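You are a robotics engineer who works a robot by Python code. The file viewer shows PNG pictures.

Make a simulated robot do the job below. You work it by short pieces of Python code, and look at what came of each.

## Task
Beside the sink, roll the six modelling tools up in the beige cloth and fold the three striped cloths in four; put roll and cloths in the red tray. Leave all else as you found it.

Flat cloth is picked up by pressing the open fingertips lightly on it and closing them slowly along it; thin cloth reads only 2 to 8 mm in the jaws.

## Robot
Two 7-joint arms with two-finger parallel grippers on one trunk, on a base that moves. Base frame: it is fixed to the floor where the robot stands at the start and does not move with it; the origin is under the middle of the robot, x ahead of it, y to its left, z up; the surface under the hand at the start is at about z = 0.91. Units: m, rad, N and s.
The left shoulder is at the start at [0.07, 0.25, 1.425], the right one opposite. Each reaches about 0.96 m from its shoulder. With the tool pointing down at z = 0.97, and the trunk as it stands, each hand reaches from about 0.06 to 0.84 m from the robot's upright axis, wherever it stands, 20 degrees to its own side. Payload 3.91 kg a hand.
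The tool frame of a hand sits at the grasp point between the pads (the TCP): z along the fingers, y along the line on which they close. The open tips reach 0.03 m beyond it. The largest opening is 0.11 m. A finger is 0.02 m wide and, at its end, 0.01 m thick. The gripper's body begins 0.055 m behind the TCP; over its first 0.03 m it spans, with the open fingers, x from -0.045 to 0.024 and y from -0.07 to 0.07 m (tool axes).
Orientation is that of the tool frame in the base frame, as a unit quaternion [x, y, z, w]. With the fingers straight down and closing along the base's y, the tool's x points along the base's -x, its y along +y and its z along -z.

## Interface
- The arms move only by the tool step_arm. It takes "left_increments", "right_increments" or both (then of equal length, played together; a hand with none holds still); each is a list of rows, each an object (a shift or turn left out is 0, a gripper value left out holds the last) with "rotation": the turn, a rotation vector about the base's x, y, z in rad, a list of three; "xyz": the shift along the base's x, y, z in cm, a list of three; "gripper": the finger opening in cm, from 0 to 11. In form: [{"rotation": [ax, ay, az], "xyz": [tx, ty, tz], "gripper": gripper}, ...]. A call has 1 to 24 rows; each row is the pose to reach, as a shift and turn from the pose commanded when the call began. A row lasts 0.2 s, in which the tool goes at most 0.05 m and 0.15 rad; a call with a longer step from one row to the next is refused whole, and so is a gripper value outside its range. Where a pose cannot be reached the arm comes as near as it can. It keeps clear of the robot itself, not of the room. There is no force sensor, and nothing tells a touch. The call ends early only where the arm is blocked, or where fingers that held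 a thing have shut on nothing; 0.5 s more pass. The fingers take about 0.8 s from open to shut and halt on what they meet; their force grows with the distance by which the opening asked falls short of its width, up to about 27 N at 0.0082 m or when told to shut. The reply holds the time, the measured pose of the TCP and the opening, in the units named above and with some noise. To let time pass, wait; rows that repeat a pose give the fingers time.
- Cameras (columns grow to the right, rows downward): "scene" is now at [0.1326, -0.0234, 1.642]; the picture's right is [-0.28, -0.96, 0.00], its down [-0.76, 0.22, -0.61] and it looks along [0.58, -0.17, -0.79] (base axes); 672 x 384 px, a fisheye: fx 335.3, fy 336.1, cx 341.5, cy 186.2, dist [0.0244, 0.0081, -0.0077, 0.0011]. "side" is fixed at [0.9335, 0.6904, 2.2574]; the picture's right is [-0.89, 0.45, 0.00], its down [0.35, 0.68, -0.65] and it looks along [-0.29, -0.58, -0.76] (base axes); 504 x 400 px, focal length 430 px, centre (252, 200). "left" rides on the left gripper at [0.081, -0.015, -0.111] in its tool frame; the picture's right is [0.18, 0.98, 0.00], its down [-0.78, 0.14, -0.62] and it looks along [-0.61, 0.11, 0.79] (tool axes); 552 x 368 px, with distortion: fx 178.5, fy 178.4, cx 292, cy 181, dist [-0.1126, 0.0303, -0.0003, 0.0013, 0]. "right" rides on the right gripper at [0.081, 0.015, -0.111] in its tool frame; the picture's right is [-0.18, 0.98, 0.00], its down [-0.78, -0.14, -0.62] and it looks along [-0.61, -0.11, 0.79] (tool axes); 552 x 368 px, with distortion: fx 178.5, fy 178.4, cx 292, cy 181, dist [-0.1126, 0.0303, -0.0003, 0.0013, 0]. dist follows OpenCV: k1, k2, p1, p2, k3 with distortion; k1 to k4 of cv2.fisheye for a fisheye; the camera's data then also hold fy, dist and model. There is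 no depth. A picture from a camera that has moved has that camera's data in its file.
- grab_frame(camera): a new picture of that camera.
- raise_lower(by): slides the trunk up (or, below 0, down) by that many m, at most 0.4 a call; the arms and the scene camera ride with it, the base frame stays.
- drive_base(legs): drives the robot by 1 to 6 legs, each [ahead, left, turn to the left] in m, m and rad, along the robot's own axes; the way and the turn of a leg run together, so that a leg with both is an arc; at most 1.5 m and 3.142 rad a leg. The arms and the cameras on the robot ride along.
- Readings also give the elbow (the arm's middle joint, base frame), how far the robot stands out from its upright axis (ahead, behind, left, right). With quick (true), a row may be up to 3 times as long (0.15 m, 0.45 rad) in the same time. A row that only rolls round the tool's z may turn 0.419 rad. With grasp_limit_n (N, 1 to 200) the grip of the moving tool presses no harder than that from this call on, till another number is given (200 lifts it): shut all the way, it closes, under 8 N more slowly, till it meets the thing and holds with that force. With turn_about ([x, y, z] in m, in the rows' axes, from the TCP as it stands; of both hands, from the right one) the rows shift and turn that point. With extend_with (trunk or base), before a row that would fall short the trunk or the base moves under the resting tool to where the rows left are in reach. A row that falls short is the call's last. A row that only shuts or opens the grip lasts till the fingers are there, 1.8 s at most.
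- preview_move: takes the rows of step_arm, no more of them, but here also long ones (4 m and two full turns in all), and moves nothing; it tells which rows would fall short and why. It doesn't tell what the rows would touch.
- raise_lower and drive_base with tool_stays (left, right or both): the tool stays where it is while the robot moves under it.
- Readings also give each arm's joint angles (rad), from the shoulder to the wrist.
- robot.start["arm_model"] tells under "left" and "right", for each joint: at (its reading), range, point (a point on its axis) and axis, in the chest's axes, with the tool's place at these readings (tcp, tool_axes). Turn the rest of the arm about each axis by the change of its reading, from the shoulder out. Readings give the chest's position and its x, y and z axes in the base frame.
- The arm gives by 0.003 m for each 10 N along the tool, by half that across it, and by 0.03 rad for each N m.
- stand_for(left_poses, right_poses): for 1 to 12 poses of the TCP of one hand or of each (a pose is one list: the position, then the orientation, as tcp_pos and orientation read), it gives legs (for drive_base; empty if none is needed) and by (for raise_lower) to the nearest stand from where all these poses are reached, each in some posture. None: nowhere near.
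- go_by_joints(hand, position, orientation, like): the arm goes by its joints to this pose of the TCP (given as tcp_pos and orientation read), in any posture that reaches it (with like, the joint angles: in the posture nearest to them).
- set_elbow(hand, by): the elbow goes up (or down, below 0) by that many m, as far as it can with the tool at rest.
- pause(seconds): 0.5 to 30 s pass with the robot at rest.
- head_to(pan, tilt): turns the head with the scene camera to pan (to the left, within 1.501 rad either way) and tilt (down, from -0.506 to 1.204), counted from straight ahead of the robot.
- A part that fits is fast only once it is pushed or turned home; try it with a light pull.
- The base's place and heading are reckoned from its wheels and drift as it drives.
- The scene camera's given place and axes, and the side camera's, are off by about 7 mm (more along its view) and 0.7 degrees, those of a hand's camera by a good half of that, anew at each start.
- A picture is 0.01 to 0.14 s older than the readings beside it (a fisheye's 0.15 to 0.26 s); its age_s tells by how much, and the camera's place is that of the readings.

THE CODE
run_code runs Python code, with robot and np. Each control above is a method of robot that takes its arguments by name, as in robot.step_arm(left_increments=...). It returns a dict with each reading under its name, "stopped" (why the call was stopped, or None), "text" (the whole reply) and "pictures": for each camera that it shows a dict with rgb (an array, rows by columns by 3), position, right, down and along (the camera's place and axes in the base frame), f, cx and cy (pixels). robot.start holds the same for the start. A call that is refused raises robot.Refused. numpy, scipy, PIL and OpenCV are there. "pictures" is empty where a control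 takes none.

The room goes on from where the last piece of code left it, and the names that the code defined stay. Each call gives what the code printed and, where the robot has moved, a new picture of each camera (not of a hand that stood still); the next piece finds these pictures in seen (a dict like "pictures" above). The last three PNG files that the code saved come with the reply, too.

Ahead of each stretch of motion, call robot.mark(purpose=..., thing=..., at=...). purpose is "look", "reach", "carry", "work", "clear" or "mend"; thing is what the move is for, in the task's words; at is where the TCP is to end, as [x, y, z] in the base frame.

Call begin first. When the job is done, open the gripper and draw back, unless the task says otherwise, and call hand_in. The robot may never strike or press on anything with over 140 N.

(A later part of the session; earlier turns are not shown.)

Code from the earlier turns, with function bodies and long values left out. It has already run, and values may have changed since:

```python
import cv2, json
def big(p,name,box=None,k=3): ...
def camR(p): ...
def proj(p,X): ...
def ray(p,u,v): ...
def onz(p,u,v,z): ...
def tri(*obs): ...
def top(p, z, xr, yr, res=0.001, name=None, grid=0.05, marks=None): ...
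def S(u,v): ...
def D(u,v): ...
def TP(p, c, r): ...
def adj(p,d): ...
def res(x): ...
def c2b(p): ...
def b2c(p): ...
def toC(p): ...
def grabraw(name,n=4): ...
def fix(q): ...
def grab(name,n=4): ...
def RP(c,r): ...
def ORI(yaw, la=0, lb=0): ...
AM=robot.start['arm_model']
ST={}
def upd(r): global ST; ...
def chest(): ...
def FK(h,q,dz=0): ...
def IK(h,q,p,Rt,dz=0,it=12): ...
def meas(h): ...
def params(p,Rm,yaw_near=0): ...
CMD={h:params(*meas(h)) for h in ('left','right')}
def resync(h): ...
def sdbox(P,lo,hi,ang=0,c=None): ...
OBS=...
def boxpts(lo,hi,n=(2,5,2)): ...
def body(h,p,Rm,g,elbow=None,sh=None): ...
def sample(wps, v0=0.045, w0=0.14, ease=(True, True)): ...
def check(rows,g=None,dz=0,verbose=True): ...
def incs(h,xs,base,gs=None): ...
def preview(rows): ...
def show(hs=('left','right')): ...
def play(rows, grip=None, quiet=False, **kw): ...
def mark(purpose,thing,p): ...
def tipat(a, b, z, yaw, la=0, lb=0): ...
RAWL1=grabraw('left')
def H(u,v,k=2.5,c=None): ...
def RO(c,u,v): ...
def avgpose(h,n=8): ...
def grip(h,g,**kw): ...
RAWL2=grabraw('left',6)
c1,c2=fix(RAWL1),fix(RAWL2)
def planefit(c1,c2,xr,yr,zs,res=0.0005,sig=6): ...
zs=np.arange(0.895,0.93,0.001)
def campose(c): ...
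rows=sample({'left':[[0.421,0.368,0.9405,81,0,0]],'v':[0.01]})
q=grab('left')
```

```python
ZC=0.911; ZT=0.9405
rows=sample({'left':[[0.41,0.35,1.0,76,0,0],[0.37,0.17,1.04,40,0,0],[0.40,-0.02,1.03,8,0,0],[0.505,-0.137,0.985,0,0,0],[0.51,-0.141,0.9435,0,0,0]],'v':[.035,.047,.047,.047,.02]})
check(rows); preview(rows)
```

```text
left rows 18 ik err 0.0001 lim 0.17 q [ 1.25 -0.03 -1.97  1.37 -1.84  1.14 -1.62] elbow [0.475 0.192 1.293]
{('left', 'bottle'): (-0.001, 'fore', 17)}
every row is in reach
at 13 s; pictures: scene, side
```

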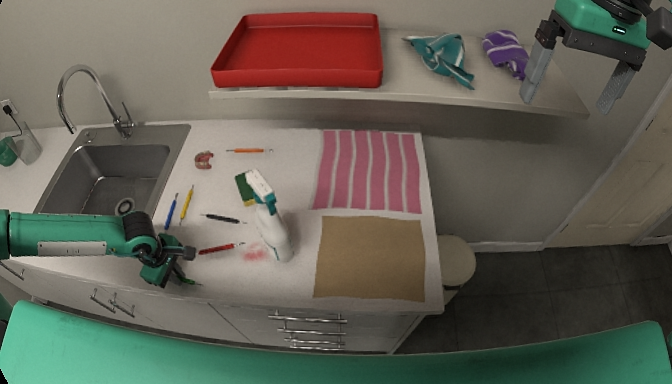

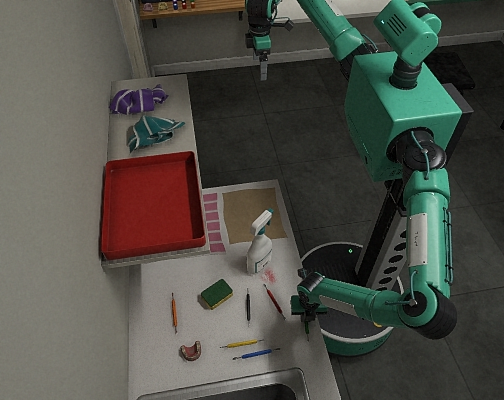

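```python
def nullstep(h,q,p,Rt,dzE,dz=0):
    # move elbow height by dzE along the null space
    q=np.array(q,float); z0=FK(h,q,dz)[2][3][2]; rg=np.array(AM[h]['range'])
    for i in range(400):
        x,Rm,pts,ax=FK(h,q,dz); J=np.vstack([np.cross(ax,x-pts).T,ax.T]); n=np.linalg.svd(J)[2][-1]
        de=(FK(h,q+1e-3*n,dz)[2][3][2]-pts[3][2])/1e-3; need=z0+dzE-pts[3][2]
        if abs(need)<1e-3 or abs(de)<0.01: break
        q2=q+n*np.clip(need/de,-0.02,0.02)
        if (q2<rg[:,0]+.03).any() or (q2>rg[:,1]-.03).any(): break
        q,_=IK(h,q2,p,Rt,dz)
    return q
def sim(h,q,xs,dz=0,g=1.2):
    best={}
    for i,x in enumerate(xs):
        Rm=ORI(*x[3:]); q,e=IK(h,q,x[:3],Rm,dz); pts=FK(h,q,dz)[2]
        for pn,(P,r) in body(h,x[:3],Rm,g,pts[3],pts[1]).items():
            for on in ('bottle','shelf'):
                d=OBS[on](P).min()-r
                if d<best.get(on,(9,))[0]: best[on]=(round(d,3),pn,i)
    return q,pts[3].round(3),best,round(e,4)
x0=CMD['left']
for dz in (0,0.04,0.08):
  for de in (0,0.04,0.08,0.12):
    q,_=IK('left',ST['left_joint angles'],x0[:3],ORI(*x0[3:]),dz,40)
    q=nullstep('left',q,x0[:3],ORI(*x0[3:]),de,dz); e0=FK('left',q,dz)[2][3].round(3)
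    qq,el,best,e=sim('left',q,rows['left'],dz)
    print(dz,de,e0,q.round(2),'->',qq.round(2),el,best,e)
```

```text
0 0 [0.246 0.59  1.37 ] [ 1.28  1.21 -2.11  1.97 -2.07  0.89 -0.76] -> [ 1.25 -0.03 -1.97  1.37 -1.84  1.14 -1.62] [0.475 0.192 1.293] {'bottle': (np.float64(-0.0), 'fore', 17), 'shelf': (np.float64(0.14), 'fore', 15)} 0.0001
0 0.04 [0.29  0.573 1.41 ] [ 1.57  1.1  -2.5   1.97 -2.04  0.74 -0.65] -> [ 1.55 -0.25 -2.42  1.37 -1.38  0.74 -1.6 ] [0.483 0.111 1.404] {'bottle': (np.float64(0.031), 'body', 7), 'shelf': (np.float64(0.137), 'fore', 15)} 0.0002
0 0.08 [0.295 0.571 1.414] [ 1.6   1.08 -2.53  1.97 -2.04  0.72 -0.64] -> [ 1.6  -0.31 -2.51  1.37 -1.26  0.66 -1.63] [0.477 0.09  1.421] {'bottle': (np.float64(0.031), 'body', 7), 'shelf': (np.float64(0.138), 'fore', 15)} 0.0002
0 0.12 [0.295 0.571 1.414] [ 1.6   1.08 -2.53  1.97 -2.04  0.72 -0.64] -> [ 1.6  -0.31 -2.51  1.37 -1.26  0.66 -1.63] [0.477 0.09  1.421] {'bottle': (np.float64(0.031), 'body', 7), 'shelf': (np.float64(0.138), 'fore', 15)} 0.0002
0.04 0 [0.264 0.579 1.392] [ 1.21  1.14 -2.13  1.88 -2.11  0.82 -0.73] -> [ 1.19 -0.06 -2.01  1.28 -1.85  1.09 -1.65] [0.466 0.182 1.31 ] {'bottle': (np.float64(0.012), 'fore', 17), 'shelf': (np.float64(0.141), 'fore', 15)} 0.0001
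0.04 0.04 [0.315 0.557 1.431] [ 1.49  1.02 -2.52  1.88 -2.09  0.65 -0.59] -> [ 1.47 -0.28 -2.48  1.28 -1.37  0.7  -1.63] [0.476 0.1   1.413] {'bottle': (np.float64(0.031), 'body', 7), 'shelf': (np.float64(0.138), 'fore', 15)} 0.0002
0.04 0.08 [0.317 0.555 1.433] [ 1.5   1.01 -2.53  1.88 -2.09  0.64 -0.58] -> [ 1.49 -0.3  -2.51  1.28 -1.33  0.68 -1.64] [0.475 0.092 1.419] {'bottle': (np.float64(0.031), 'body', 7), 'shelf': (np.float64(0.138), 'fore', 15)} 0.0
0.04 0.12 [0.317 0.555 1.433] [ 1.5   1.01 -2.53  1.88 -2.09  0.64 -0.58] -> [ 1.49 -0.3  -2.51  1.28 -1.33  0.68 -1.64] [0.475 0.092 1.419] {'bottle': (np.float64(0.031), 'body', 7), 'shelf': (np.float64(0.138), 'fore', 15)} 0.0
0.08 0 [0.281 0.565 1.411] [ 1.15  1.07 -2.15  1.78 -2.13  0.74 -0.7 ] -> [ 1.13 -0.09 -2.05  1.18 -1.86  1.03 -1.69] [0.454 0.169 1.329] {'bottle': (np.float64(0.025), 'fore', 17), 'shelf': (np.float64(0.141), 'fore', 15)} 0.0002
0.08 0.04 [0.336 0.539 1.448] [ 1.4   0.94 -2.53  1.78 -2.12  0.57 -0.53] -> [ 1.37 -0.3  -2.51  1.18 -1.38  0.69 -1.67] [0.468 0.094 1.417] {'bottle': (np.float64(0.031), 'body', 7), 'shelf': (np.float64(0.138), 'fore', 15)} 0.0
0.08 0.08 [0.336 0.539 1.448] [ 1.4   0.94 -2.53  1.78 -2.12  0.57 -0.53] -> [ 1.37 -0.3  -2.51  1.18 -1.38  0.69 -1.67] [0.468 0.094 1.417] {'bottle': (np.float64(0.031), 'body', 7), 'shelf': (np.float64(0.138), 'fore', 15)} 0.0
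0.08 0.12 [0.336 0.539 1.448] [ 1.4   0.94 -2.53  1.78 -2.12  0.57 -0.53] -> [ 1.37 -0.3  -2.51  1.18 -1.38  0.69 -1.67] [0.468 0.094 1.417] {'bottle': (np.float64(0.031), 'body', 7), 'shelf': (np.float64(0.138), 'fore', 15)} 0.0
at 13 s; pictures: none, as the robot has not moved
```

```python
mark('carry','green modelling tool',[0.51,-0.141,0.9435])
r=robot.set_elbow(hand='left',by=0.03); upd(r); show(['left'])
rows=sample({'left':[[0.41,0.35,1.0,76,0,0],[0.365,0.17,1.05,40,0,0],[0.40,-0.03,1.05,8,0,0],[0.508,-0.14,1.0,0,0,0]],'v':[.035,.047,.047,.047]})
res=check(rows)
if res[('left','bottle')][0]>0.025:
    play(rows)
    check(sample({'left':[[0.51,-0.141,0.9435,0,0,0]],'v':[0.02]}))
    q=grab('left'); top(q,0.918,(0.35,0.70),(-0.3,0.1),res=0.0005,name='a.png')
```

```text
left at [0.4201 0.3685 0.9408] [80.8  0.2  0.3] err mm [-0.9  0.5  0.3] w 0.0113 elbow [0.272 0.581 1.399] q [ 1.5   1.15 -2.4   1.98 -2.05  0.79 -0.7 ]
t 14.4 chest z 1.4245
left rows 16 ik err 0.0000 lim 0.14 q [ 1.52 -0.09 -2.15  1.49 -1.58  0.99 -1.55] elbow [0.495 0.17  1.393]
{('left', 'bottle'): (0.034, 'body', 7)}
left at [ 0.5068 -0.1399  0.9998] [-0.  -0.1 -0. ] err mm [-1.2  0.1 -0.2] w 0.0113 elbow [0.49  0.205 1.332] q [ 1.35  0.   -1.94  1.52 -1.79  1.19 -1.55]
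t 18.8 chest z 1.4255
left rows 4 ik err 0.0001 lim 0.37 q [ 1.26 -0.03 -1.99  1.38 -1.83  1.13 -1.61] elbow [0.478 0.19  1.297]
{('left', 'bottle'): (0.002, 'fore', 3)}
at 19 s; pictures: scene, left, side, a.png
```

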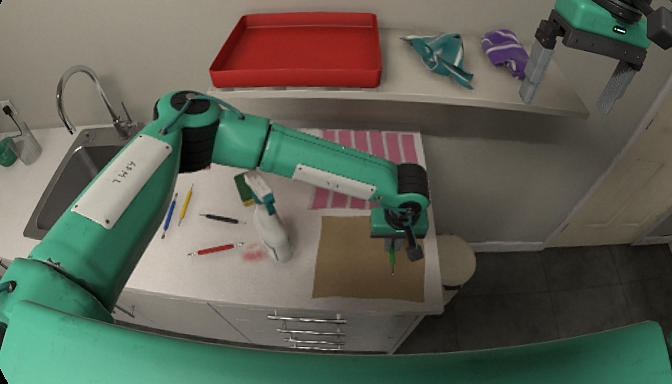

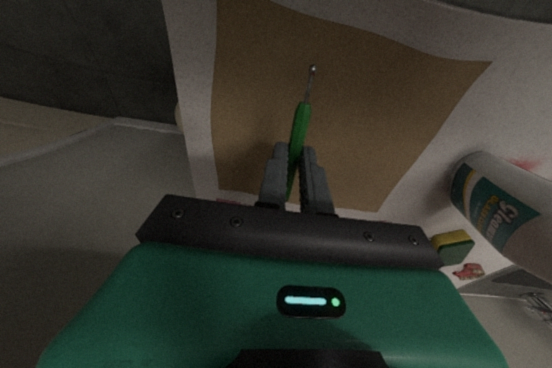

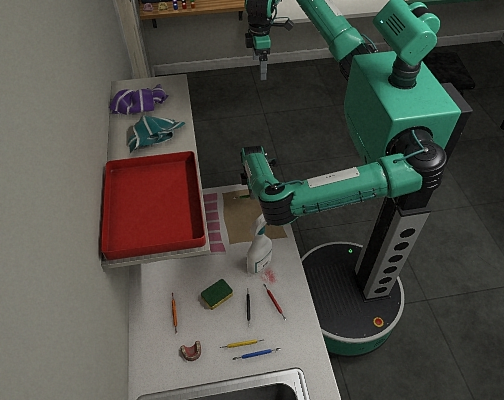

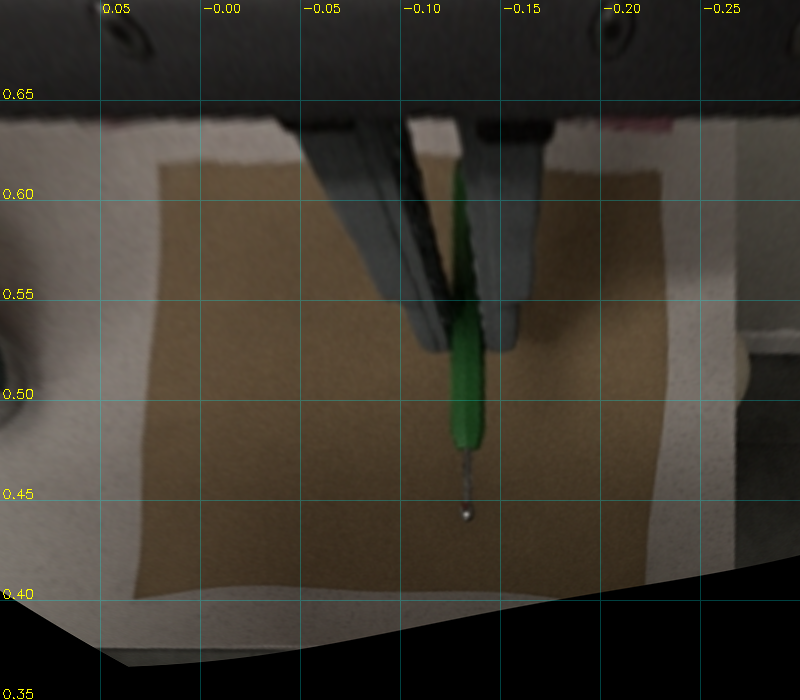

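```python
r=robot.raise_lower(by=0.075,tool_stays='left'); upd(r); print(r['stopped']); resync('right'); show()
rows=sample({'left':[[0.51,-0.141,0.9435,0,0,0]],'v':[0.02]})
res=check(rows)
```

```text
None
left at [ 0.5064 -0.1401  0.9997] [-0.  -0.1 -0. ] err mm [-1.6 -0.1 -0.3] w 0.0113 elbow [0.476 0.189 1.365] q [ 1.25 -0.04 -2.02  1.38 -1.84  1.1  -1.59]
right at [ 0.4576 -0.2969  1.5448] [ 0.7  0.1 -0.5] err mm [0. 0. 0.] w 0.1099 elbow [ 0.261 -0.605  1.67 ] q [ 2.42  1.   -1.88  2.09 -0.98  1.72 -2.09]
t 20.6 chest z 1.4992
left rows 4 ik err 0.0001 lim 0.32 q [ 1.15 -0.08 -2.06  1.21 -1.86  1.03 -1.67] elbow [0.459 0.17  1.329]
{('left', 'bottle'): (0.024, 'fore', 3)}
at 21 s; pictures: scene, right, side
```

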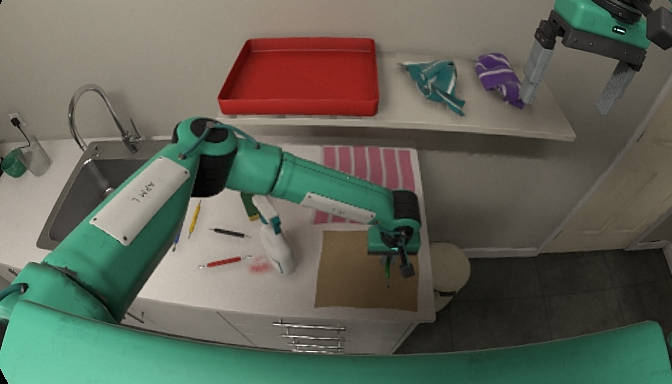

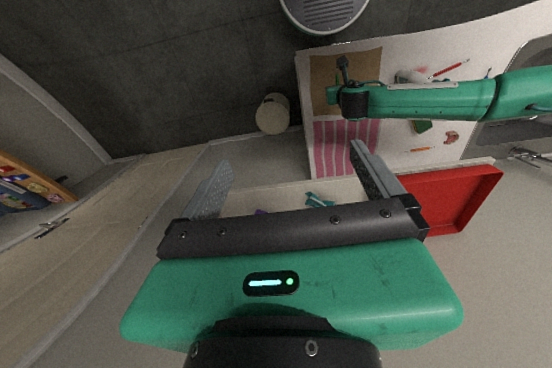

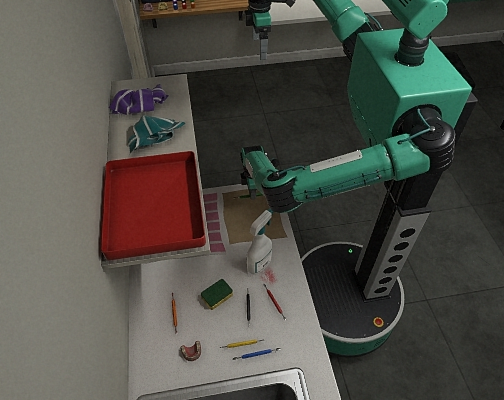

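```python
rows=sample({'left':[[0.511,-0.143,0.9425,0,0,0]],'v':[0.02]})
play(rows)
mark('clear','green modelling tool',[0.51,-0.143,1.0])
grip('left',2.0); show(['left'])
q=grab('left'); big(q,'a.png',box=(200,40,400,230),k=5)
```

```text
left at [ 0.5093 -0.1423  0.9429] [-0.   0.  -0.1] err mm [-1.7  0.7  0.4] w 0.0113 elbow [0.459 0.171 1.33 ] q [ 1.15 -0.08 -2.06  1.22 -1.86  1.03 -1.65]
t 21.9 chest z 1.4993
grip [0.0202] None
left at [ 0.5093 -0.1424  0.9426] [-0.   0.  -0.1] err mm [-1.7  0.6  0.1] w 0.0202 elbow [0.459 0.171 1.329] q [ 1.15 -0.08 -2.06  1.22 -1.86  1.03 -1.66]
t 22.4 chest z 1.4993
at 22 s; pictures: scene, left, side, a.png
```

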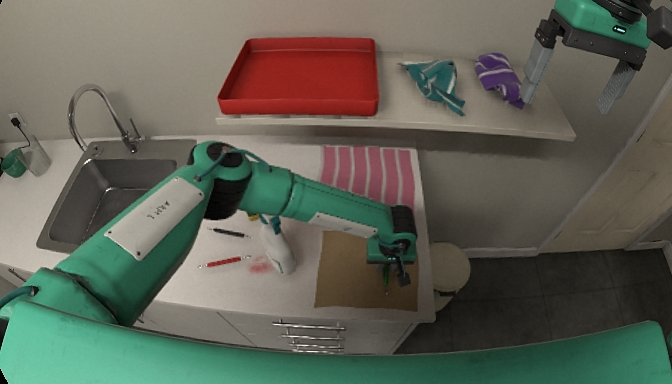

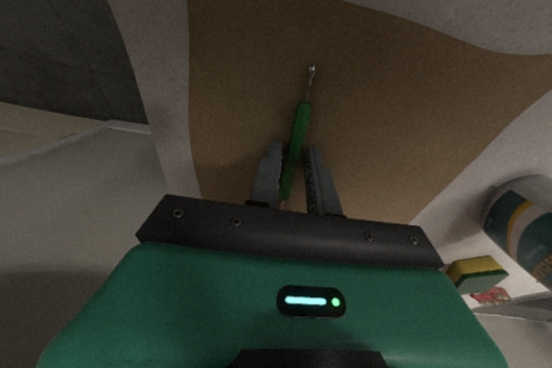

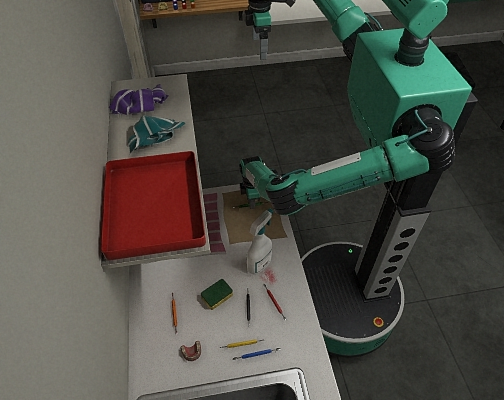

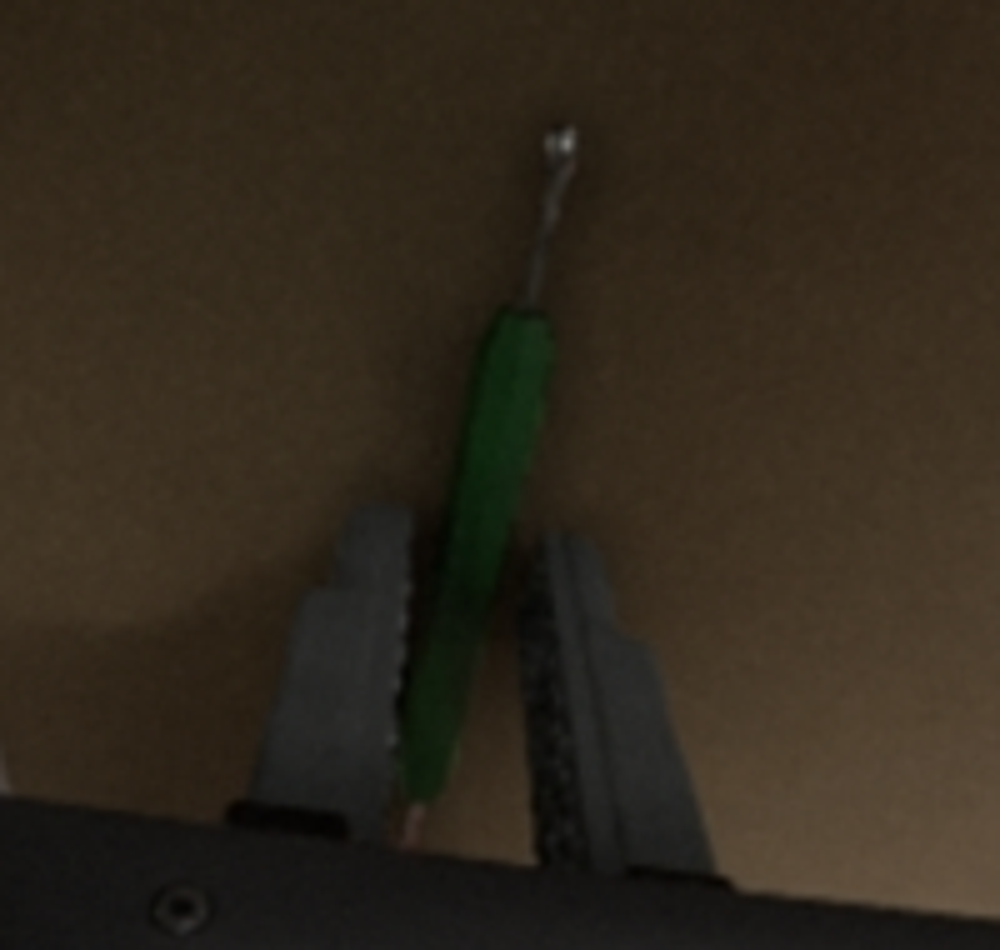

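```python
def go(wps,minclear=0.015,grip=None,g=None,quiet=False,ease=(True,True),w0=0.14,**kw):
    rows=sample(wps,ease=ease,w0=w0); res=check(rows,g=g)
    bad={k:v for k,v in res.items() if v[0]<minclear and k[1] not in ('counter','tray')}
    if bad: raise RuntimeError('too close %s'%bad)
    if grip: grip={h:{(i if i>=0 else len(rows['k'])+i):v for i,v in d.items()} for h,d in grip.items()}
    return play(rows,grip=grip,quiet=quiet,**kw)
mark('reach','red modelling tool',[0.507,0.291,0.94])
go({'left':[[0.508,-0.142,0.985,0,0,0],[0.40,-0.03,1.06,15,0,0],[0.36,0.17,1.06,52,0,0],[0.47,0.31,1.03,98,0,0],[0.507,0.292,0.975,106.8,0,0]],'v':[.025,.047,.047,.047,.035]},grip={'left':{5:3.0}},g=3)
q=grab('left'); top(q,0.920,(0.42,0.66),(0.15,0.42),res=0.0003,name='a.png',grid=0.01)
```

```text
left rows 20 ik err 0.0001 lim 0.25 q [ 1.23  0.9  -2.05  1.72 -1.98  0.89 -0.26] elbow [0.342 0.523 1.404]
{('left', 'bottle'): (0.011, 'cam', 19)}
Traceback (most recent call last):
  File "code18", line 9, in <module>
    go({'left':[[0.508,-0.142,0.985,0,0,0],[0.40,-0.03,1.06,15,0,0],[0.36,0.17,1.06,52,0,0],[0.47,0.31,1.03,98,0,0],[0.507,0.292,0.975,106.8,0,0]],'v':[.025,.047,.047,.047,.035]},grip={'left':{5:3.0}},g=3)
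    ~~^^^^^^^^^^^^^^^^^^^^^^^^^^^^^^^^^^^^^^^^^^^^^^^^^^^^^^^^^^^^^^^^^^^^^^^^^^^^^^^^^^^^^^^^^^^^^^^^^^^^^^^^^^^^^^^^^^^^^^^^^^^^^^^^^^^^^^^^^^^^^^^^^^^^^^^^^^^^^^^^^^^^^^^^^^^^^^^^^^^^^^^^^^^^^^^^^^^^^^^
  File "code18", line 5, in go
    if bad: raise RuntimeError('too close %s'%bad)
            ^^^^^^^^^^^^^^^^^^^^^^^^^^^^^^^^^^^^^^
RuntimeError: too close {('left', 'bottle'): (0.011, 'cam', 19)}
at 22 s; pictures: none, as the robot has not moved
```

```python
def sdbottle(P):
    u=np.array([np.cos(np.radians(37)),np.sin(np.radians(37))]); d=P[:,:2]-[.531,.128]
    t=np.clip(d@u,-.025,.025); r=np.linalg.norm(d-t[:,None]*u,axis=1)-0.028; z=P[:,2]-1.18
    return np.hypot(np.maximum(r,0),np.maximum(z,0))+np.minimum(np.maximum(r,z),0)
OBS['bottle']=sdbottle
go({'left':[[0.508,-0.142,0.985,0,0,0],[0.40,-0.03,1.06,15,0,0],[0.36,0.17,1.06,52,0,0],[0.47,0.31,1.03,98,0,0],[0.5065,0.294,0.975,106.8,0,0]],'v':[.025,.047,.047,.047,.035]},grip={'left':{5:3.0}},g=3)
q=grab('left'); top(q,0.920,(0.42,0.66),(0.15,0.42),res=0.0003,name='a.png',grid=0.01)
```

```text
left rows 20 ik err 0.0001 lim 0.25 q [ 1.23  0.91 -2.05  1.72 -1.98  0.89 -0.26] elbow [0.341 0.524 1.404]
{('left', 'bottle'): (0.018, 'cam', 19)}
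left at [0.5056 0.2943 0.9754] [1.068e+02 1.000e-01 1.000e-01] err mm [-0.9  0.3  0.4] w 0.0302 elbow [0.336 0.528 1.401] q [ 1.21  0.92 -2.02  1.74 -2.    0.91 -0.26]
t 27.5 chest z 1.5003
at 28 s; pictures: scene, left, side, a.png
```

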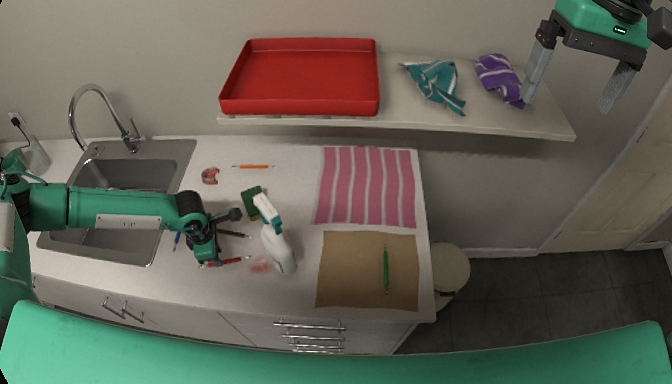

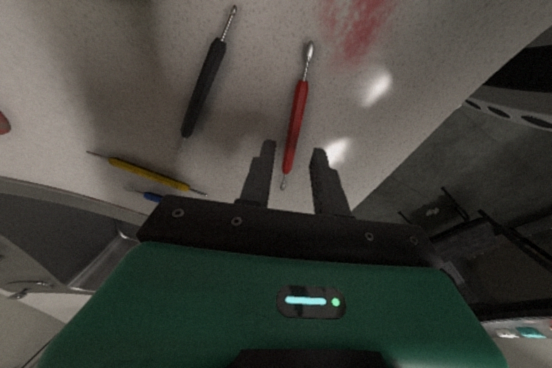

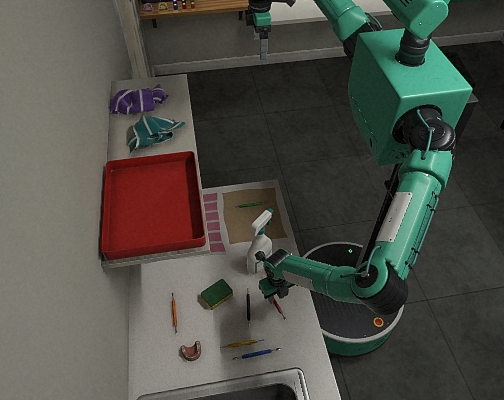

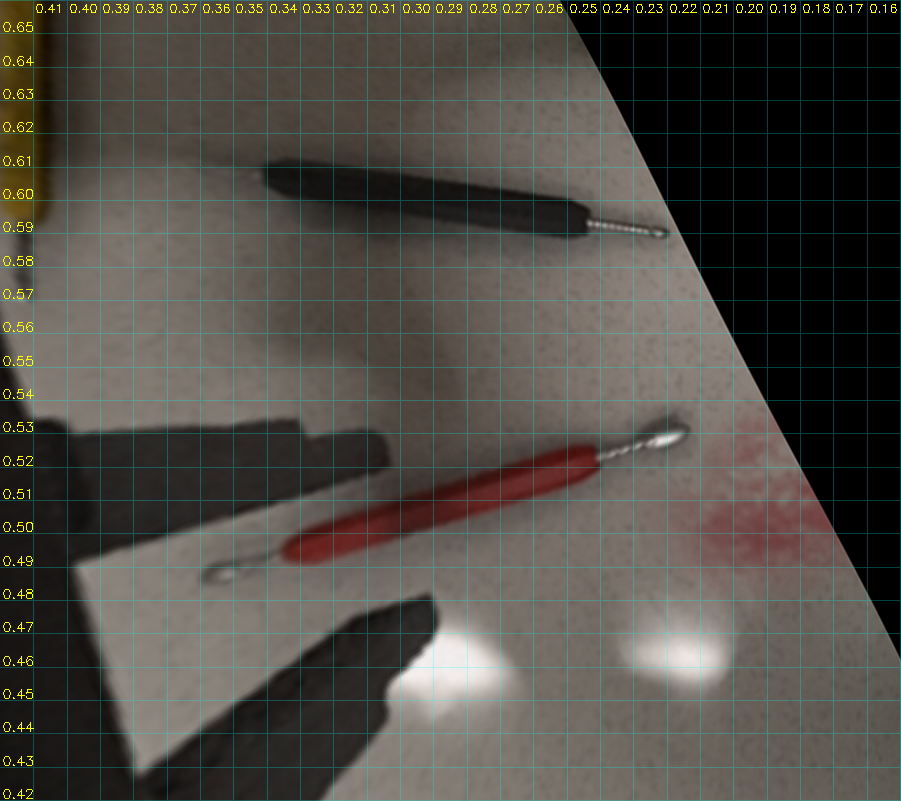

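```python
go({'left':[[0.5075,0.294,0.940,106.8,0,0]],'v':[.02]})
grip('left',0,grasp_limit_n=12); show(['left'])
assert ST['left_width']>0.007
mark('carry','red modelling tool',[0.518,-0.1175,0.942])
go({'left':[[0.495,0.305,0.995,102,0,0],[0.44,0.29,1.04,85,0,0],[0.36,0.16,1.06,45,0,0],[0.405,-0.03,1.055,8,0,0],[0.513,-0.115,0.985,0,0,0],[0.518,-0.1175,0.942,0,0,0]],'v':[.035,.047,.047,.047,.047,.02]},g=1.2)
q=grab('left'); big(q,'a.png',box=(200,40,400,230),k=5)
```

```text
left rows 3 ik err 0.0002 lim 0.54 q [ 1.15  0.86 -2.03  1.64 -2.    0.85 -0.28] elbow [0.345 0.514 1.381]
{('left', 'bottle'): (0.018, 'cam', 0)}
left at [0.5067 0.2944 0.9402] [106.8   0.2   0. ] err mm [-0.8  0.4  0.2] w 0.0302 elbow [0.341 0.517 1.381] q [ 1.15  0.87 -2.02  1.66 -2.01  0.85 -0.27]
t 28.5 chest z 1.5003
grip [0.0113] None
left at [0.506  0.2943 0.9407] [ 1.068e+02 -1.000e-01  1.000e-01] err mm [-1.5  0.3  0.7] w 0.0113 elbow [0.341 0.517 1.381] q [ 1.15  0.87 -2.02  1.66 -2.02  0.85 -0.26]
t 29.9 chest z 1.5003
left rows 21 ik err 0.0001 lim 0.25 q [ 1.16 -0.04 -2.07  1.23 -1.85  1.01 -1.69] elbow [0.462 0.188 1.334]
{('left', 'bottle'): (0.019, 'fore', 20)}
left at [ 0.5162 -0.1172  0.9426] [ 0.1 -0.2 -0.1] err mm [-1.8  0.3  0.6] w 0.011 elbow [0.463 0.193 1.334] q [ 1.16 -0.03 -2.07  1.26 -1.88  1.02 -1.66]
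t 35.2 chest z 1.5002
at 35 s; pictures: scene, left, side, a.png
```

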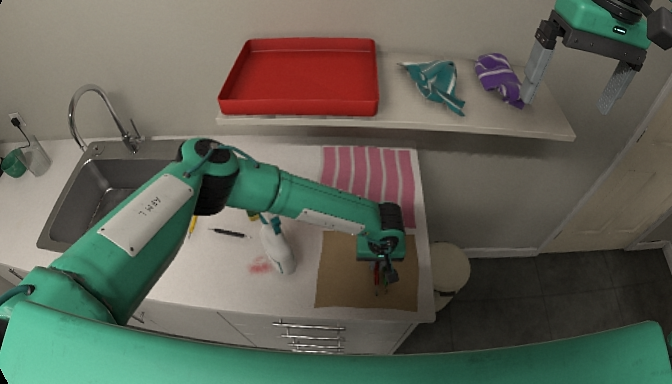

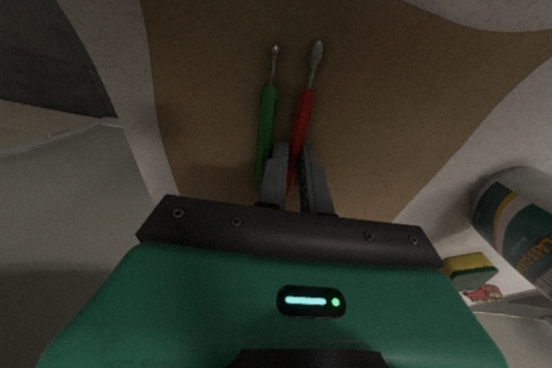

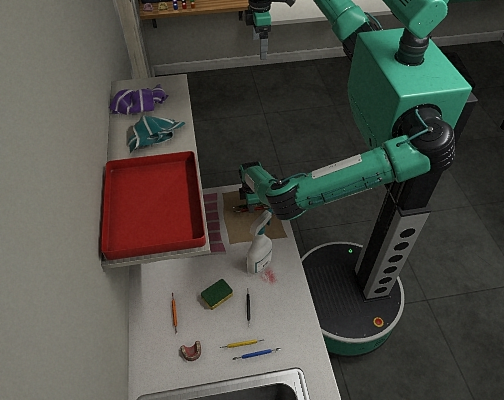

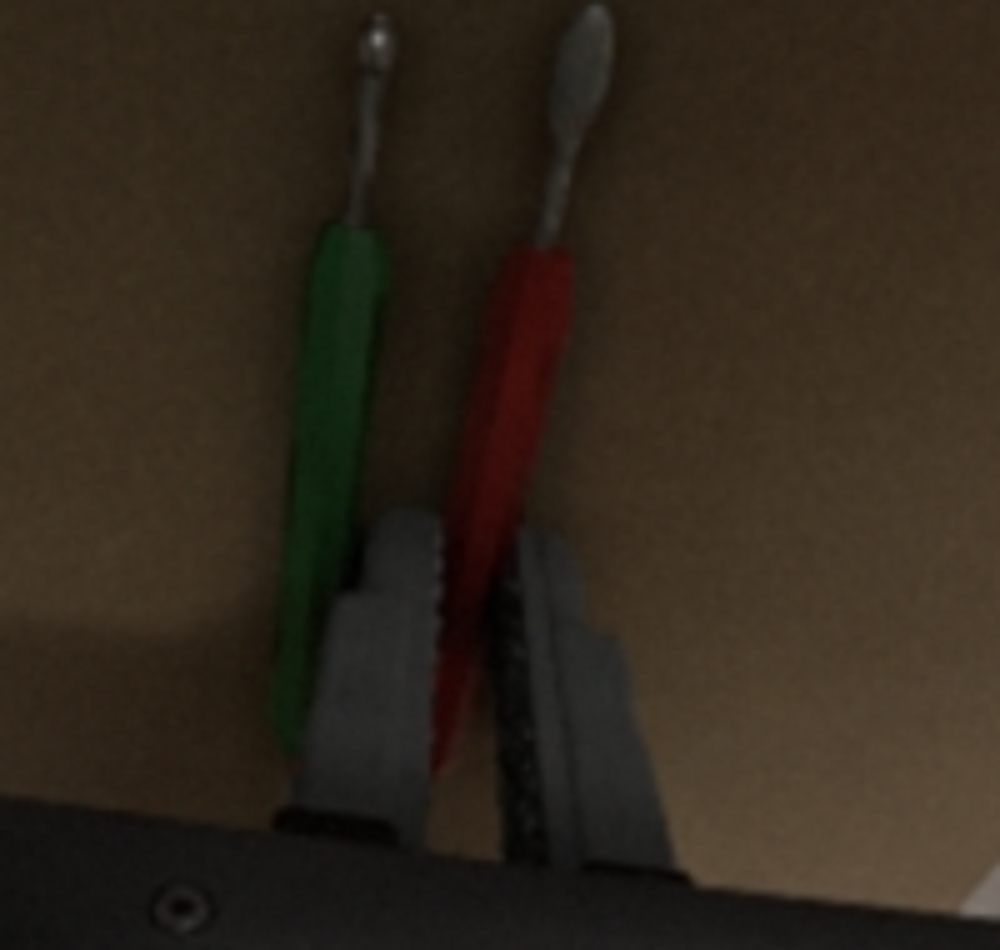

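```python
mark('clear','red modelling tool',[0.516,-0.117,0.985])
grip('left',1.55)
mark('reach','black modelling tool',[0.6015,0.292,0.94])
go({'left':[[0.517,-0.1175,0.985,0,0,0],[0.405,-0.03,1.06,12,0,0],[0.36,0.17,1.06,45,0,0],[0.47,0.31,1.05,72,0,0],[0.595,0.296,0.99,81.8,0,0],[0.6015,0.292,0.940,81.8,0,0]],'v':[.025,.047,.047,.047,.047,.02]},grip={'left':{5:3.0}},g=3)
grip('left',0,grasp_limit_n=12); show(['left'])
assert ST['left_width']>0.007
mark('carry','black modelling tool',[0.511,-0.130,0.952])
go({'left':[[0.592,0.297,0.99,81,0,0],[0.47,0.31,1.05,70,0,0],[0.36,0.16,1.06,40,0,0],[0.405,-0.03,1.055,8,0,0],[0.507,-0.128,0.99,0,0,0],[0.511,-0.130,0.962,0,0,0]],'v':[.035,.047,.047,.047,.047,.02]},g=1.2)
q=grab('left'); big(q,'a.png',box=(200,40,400,230),k=5)
top(q,0.922,(0.40,0.62),(-0.24,-0.04),res=0.00025,name='b.png',grid=0.01)
```

```text
grip [0.0151] None
left rows 21 ik err 0.0002 lim 0.25 q [ 1.23  0.7  -2.07  1.34 -1.72  0.82 -0.95] elbow [0.395 0.464 1.386]
{('left', 'bottle'): (0.017, 'cam', 16), ('left', 'sponge'): (0.035, 'finger', 20)}
left at [0.6001 0.2921 0.9406] [81.6 -0.1 -0.4] err mm [-1.4  0.1  0.6] w 0.03 elbow [0.386 0.473 1.378] q [ 1.19  0.72 -2.    1.37 -1.78  0.86 -0.93]
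t 41.0 chest z 1.5006
grip [0.0113] None
left at [0.5997 0.2929 0.9409] [81.6  0.2  0.1] err mm [-1.8  0.9  0.9] w 0.0113 elbow [0.385 0.473 1.378] q [ 1.19  0.73 -2.    1.37 -1.77  0.86 -0.94]
t 42.4 chest z 1.5006
left rows 19 ik err 0.0002 lim 0.25 q [ 1.18 -0.05 -2.04  1.27 -1.86  1.06 -1.65] elbow [0.465 0.187 1.339]
{('left', 'bottle'): (0.018, 'cam', 2), ('left', 'sponge'): (0.043, 'finger', 0)}
left at [ 0.5095 -0.1294  0.9621] [-0.3 -0.2 -0.1] err mm [-1.5  0.6  0.1] w 0.011 elbow [0.465 0.19  1.339] q [ 1.17 -0.03 -2.03  1.3  -1.89  1.07 -1.64]
t 47.3 chest z 1.5007
at 47 s; pictures: scene, left, side, a.png, b.png
```

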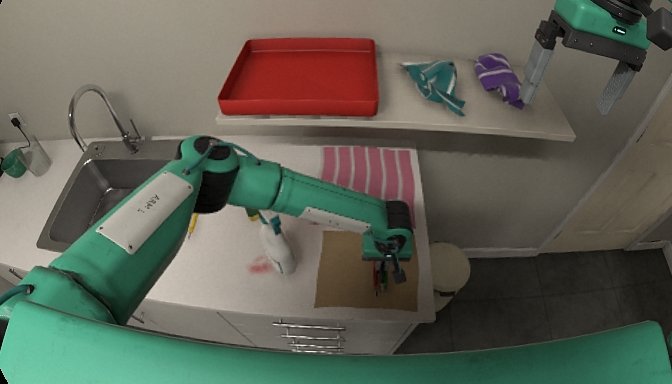

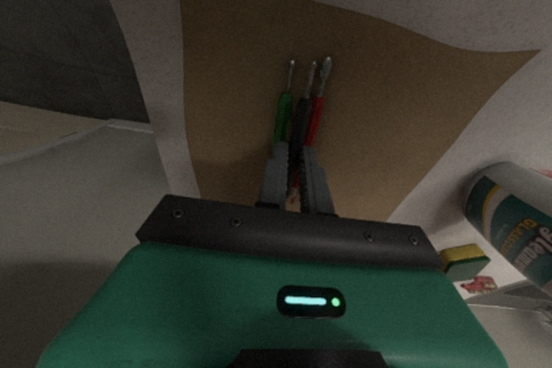

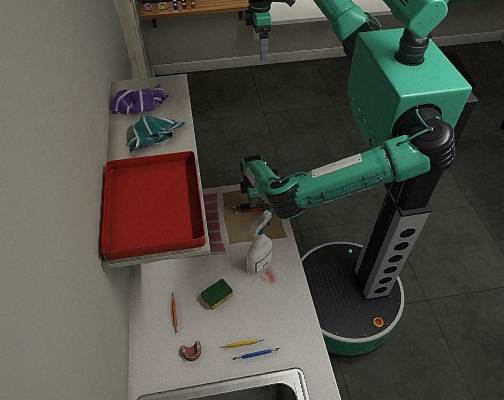

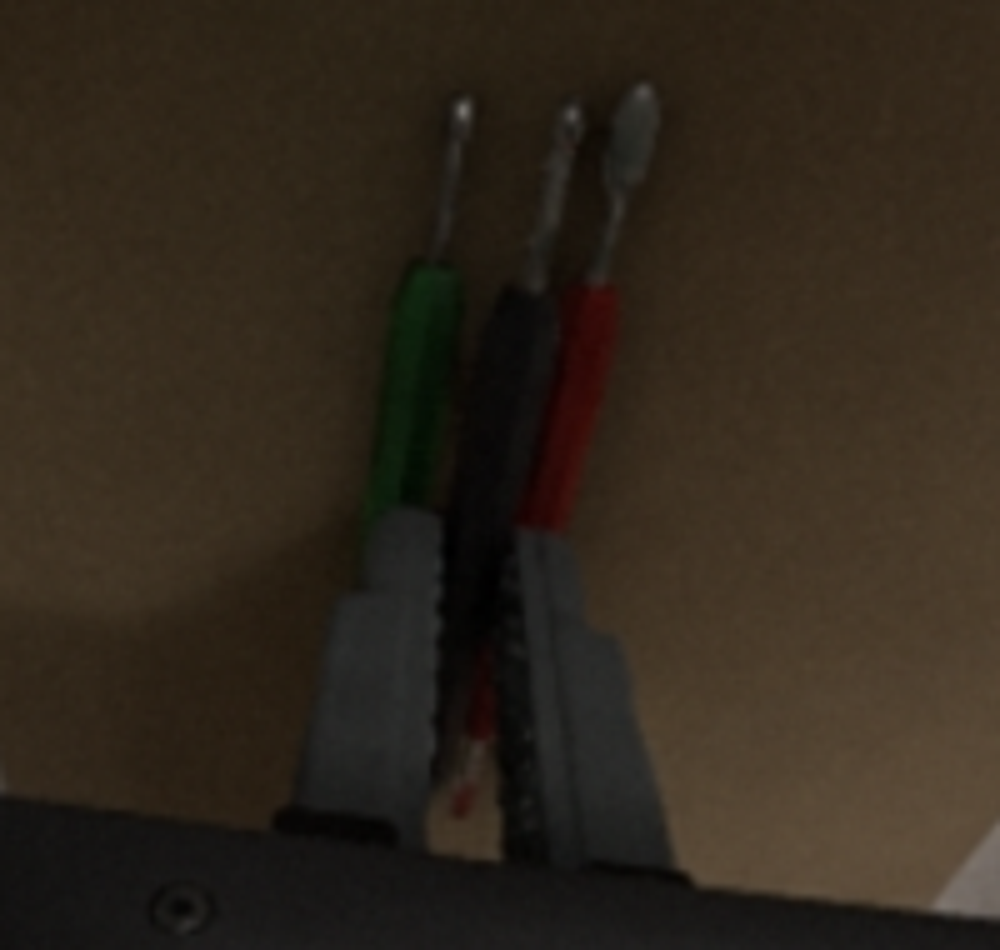

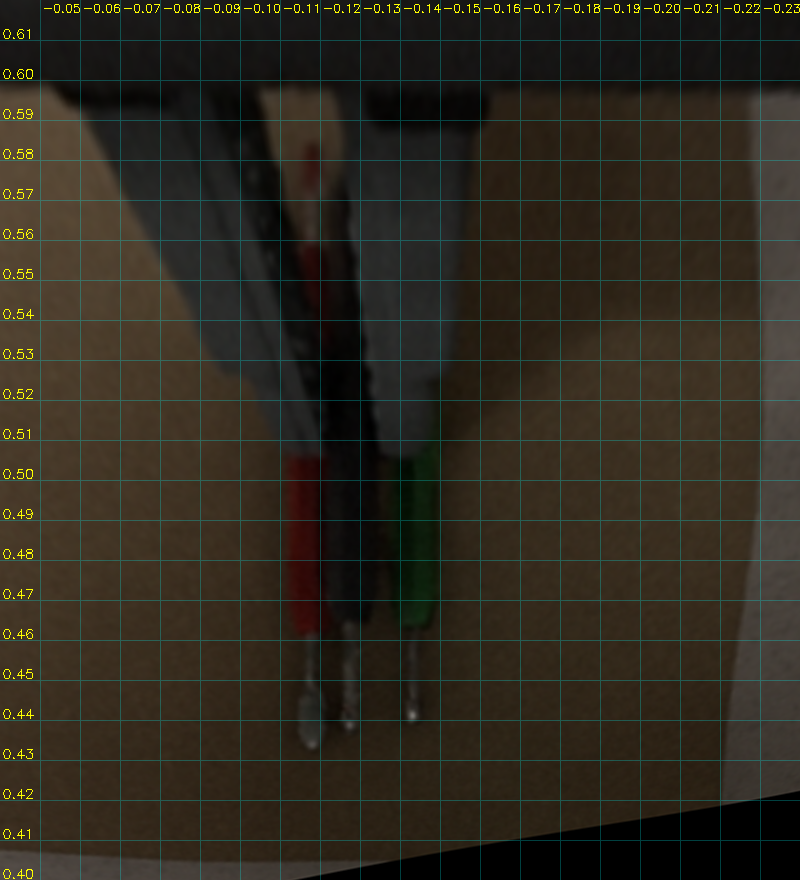

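```python
go({'left':[[0.511,-0.131,0.9515,0,0,0]],'v':[.01]})
mark('clear','black modelling tool',[0.511,-0.131,0.99])
grip('left',1.7)
q0=grab('left'); big(q0,'a.png',box=(200,40,400,230),k=4)
mark('reach','yellow modelling tool',[0.641,0.41,0.94])
go({'left':[[0.51,-0.131,0.99,0,0,0],[0.405,-0.03,1.06,0,0,0],[0.375,0.17,1.06,0,0,0],[0.49,0.36,1.04,0,0,0],[0.635,0.408,0.99,0,0,0],[0.641,0.4095,0.940,0,0,0]],'v':[.025,.047,.047,.047,.047,.02]},grip={'left':{5:2.5}},g=3)
q=grab('left'); top(q,0.920,(0.50,0.72),(0.33,0.53),res=0.00025,name='b.png',grid=0.01)
top(grab('scene'),0.922,(0.38,0.64),(-0.26,0.06),res=0.0004,name='c.png',grid=0.02)
```

```text
left rows 2 ik err 0.0002 lim 0.35 q [ 1.15 -0.05 -2.03  1.25 -1.88  1.05 -1.67] elbow [0.46  0.184 1.33 ]
{('left', 'bottle'): (0.026, 'fore', 1)}
left at [ 0.5095 -0.1313  0.9519] [-0.3 -0.2 -0.3] err mm [-1.5 -0.3  0.4] w 0.011 elbow [0.462 0.186 1.332] q [ 1.16 -0.04 -2.03  1.27 -1.89  1.06 -1.65]
t 48.0 chest z 1.5007
grip [0.017] None
left rows 22 ik err 0.0001 lim 0.17 q [ 1.3   0.7  -2.25  1.07 -1.3   0.72 -2.83] elbow [0.398 0.467 1.404]
{('left', 'bottle'): (0.033, 'fore', 0)}
left at [0.6389 0.41   0.94  ] [ 0.1  0.2 -0.1] err mm [-2.1  0.5 -0. ] w 0.0252 elbow [0.374 0.488 1.383] q [ 1.2   0.77 -2.02  1.11 -1.5   0.82 -2.77]
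t 54.2 chest z 1.4991
at 54 s; pictures: scene, left, side, a.png, b.png, c.png
```

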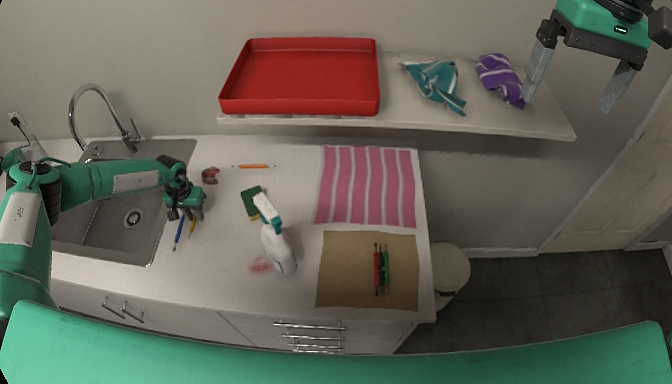

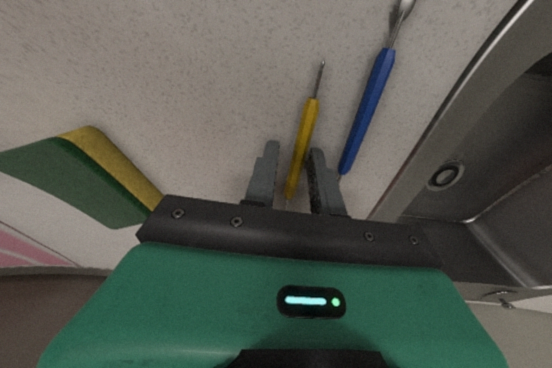

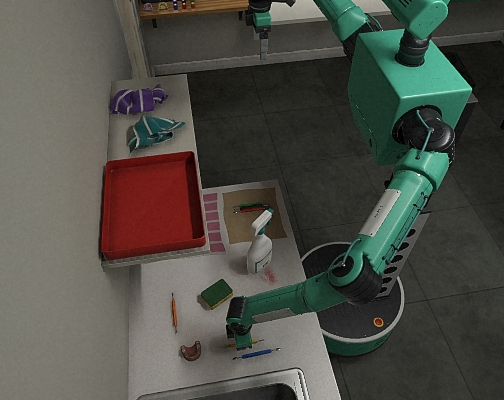

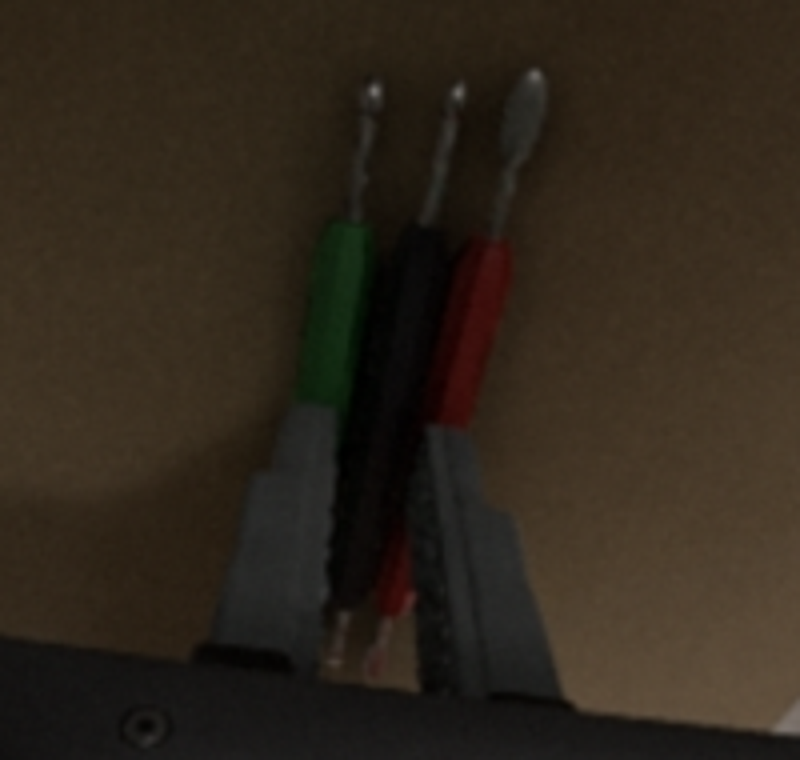

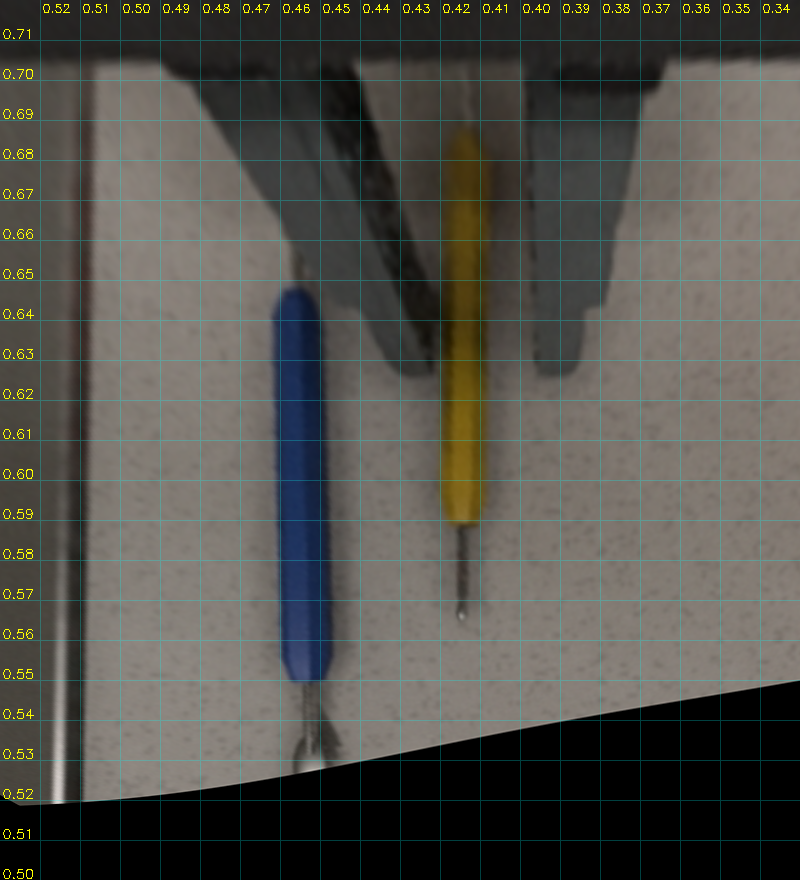

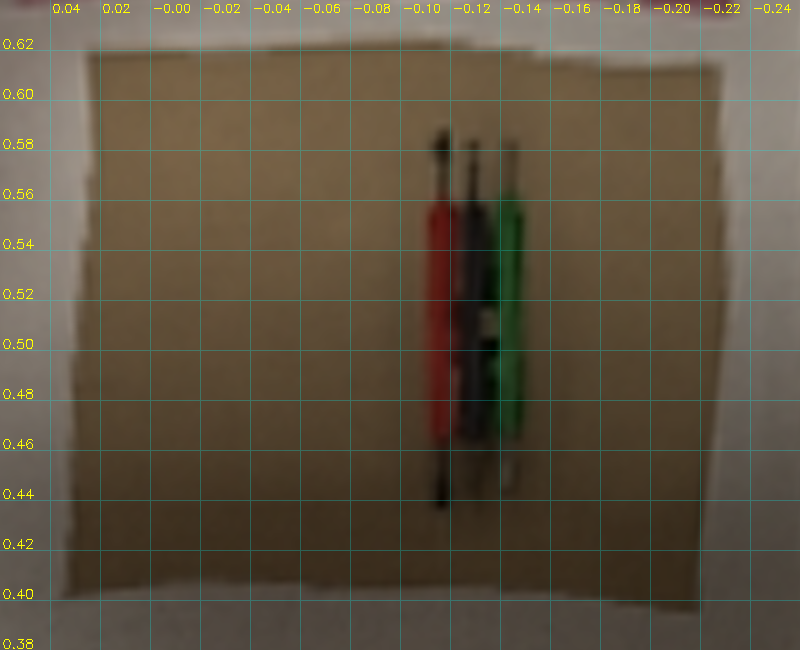

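```python
grip('left',0,grasp_limit_n=12); show(['left'])
assert ST['left_width']>0.007
mark('carry','yellow modelling tool',[0.512,-0.137,0.952])
go({'left':[[0.633,0.408,0.99,0,0,0],[0.49,0.35,1.04,0,0,0],[0.375,0.16,1.06,0,0,0],[0.405,-0.03,1.055,0,0,0],[0.508,-0.135,0.995,0,0,0],[0.512,-0.137,0.9515,0,0,0]],'v':[.035,.047,.047,.047,.047,.018]},g=1.2)
mark('clear','yellow modelling tool',[0.511,-0.137,0.995])
grip('left',1.6)
q0=grab('left'); big(q0,'a.png',box=(200,40,400,230),k=4)
mark('reach','blue modelling tool',[0.601,0.453,0.94])
go({'left':[[0.511,-0.137,0.995,0,0,0],[0.405,-0.03,1.06,0,0,0],[0.375,0.17,1.06,0,0,0],[0.48,0.38,1.04,1,0,0],[0.595,0.451,0.99,1.7,0,0],[0.601,0.453,0.940,1.7,0,0]],'v':[.025,.047,.047,.047,.047,.02]},grip={'left':{5:3.0}},g=3)
q=grab('left'); top(q,0.920,(0.50,0.72),(0.35,0.55),res=0.0004,name='b.png',grid=0.01)
top(grab('scene'),0.926,(0.38,0.64),(-0.26,0.06),res=0.0004,name='c.png',grid=0.02)
```

```text
grip [0.0113] None
left at [0.6395 0.41   0.9407] [ 0.1 -0.  -0. ] err mm [-1.5  0.5  0.7] w 0.0113 elbow [0.374 0.489 1.383] q [ 1.2   0.78 -2.01  1.11 -1.51  0.82 -2.78]
t 55.4 chest z 1.4991
left rows 21 ik err 0.0001 lim 0.24 q [ 1.08 -0.04 -1.92  1.23 -1.96  1.13 -1.7 ] elbow [0.45  0.189 1.306]
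{('left', 'bottle'): (0.018, 'fore', 20)}
left at [ 0.5112 -0.1369  0.9515] [-0.3  0.1 -0.1] err mm [-0.8  0.1  0. ] w 0.0113 elbow [0.45  0.192 1.306] q [ 1.08 -0.03 -1.92  1.25 -1.97  1.14 -1.69]
t 60.6 chest z 1.499
grip [0.0163] None
left rows 22 ik err 0.0002 lim 0.20 q [ 1.23  0.86 -2.11  1.17 -1.46  0.75 -2.8 ] elbow [0.353 0.512 1.399]
{('left', 'bottle'): (0.023, 'fore', 0)}
left at [0.6001 0.4538 0.9404] [1.5 0.1 0. ] err mm [-0.9  0.8  0.4] w 0.0302 elbow [0.341 0.522 1.392] q [ 1.18  0.89 -2.01  1.19 -1.54  0.79 -2.78]
t 66.7 chest z 1.5004
at 67 s; pictures: scene, left, side, a.png, b.png, c.png
```

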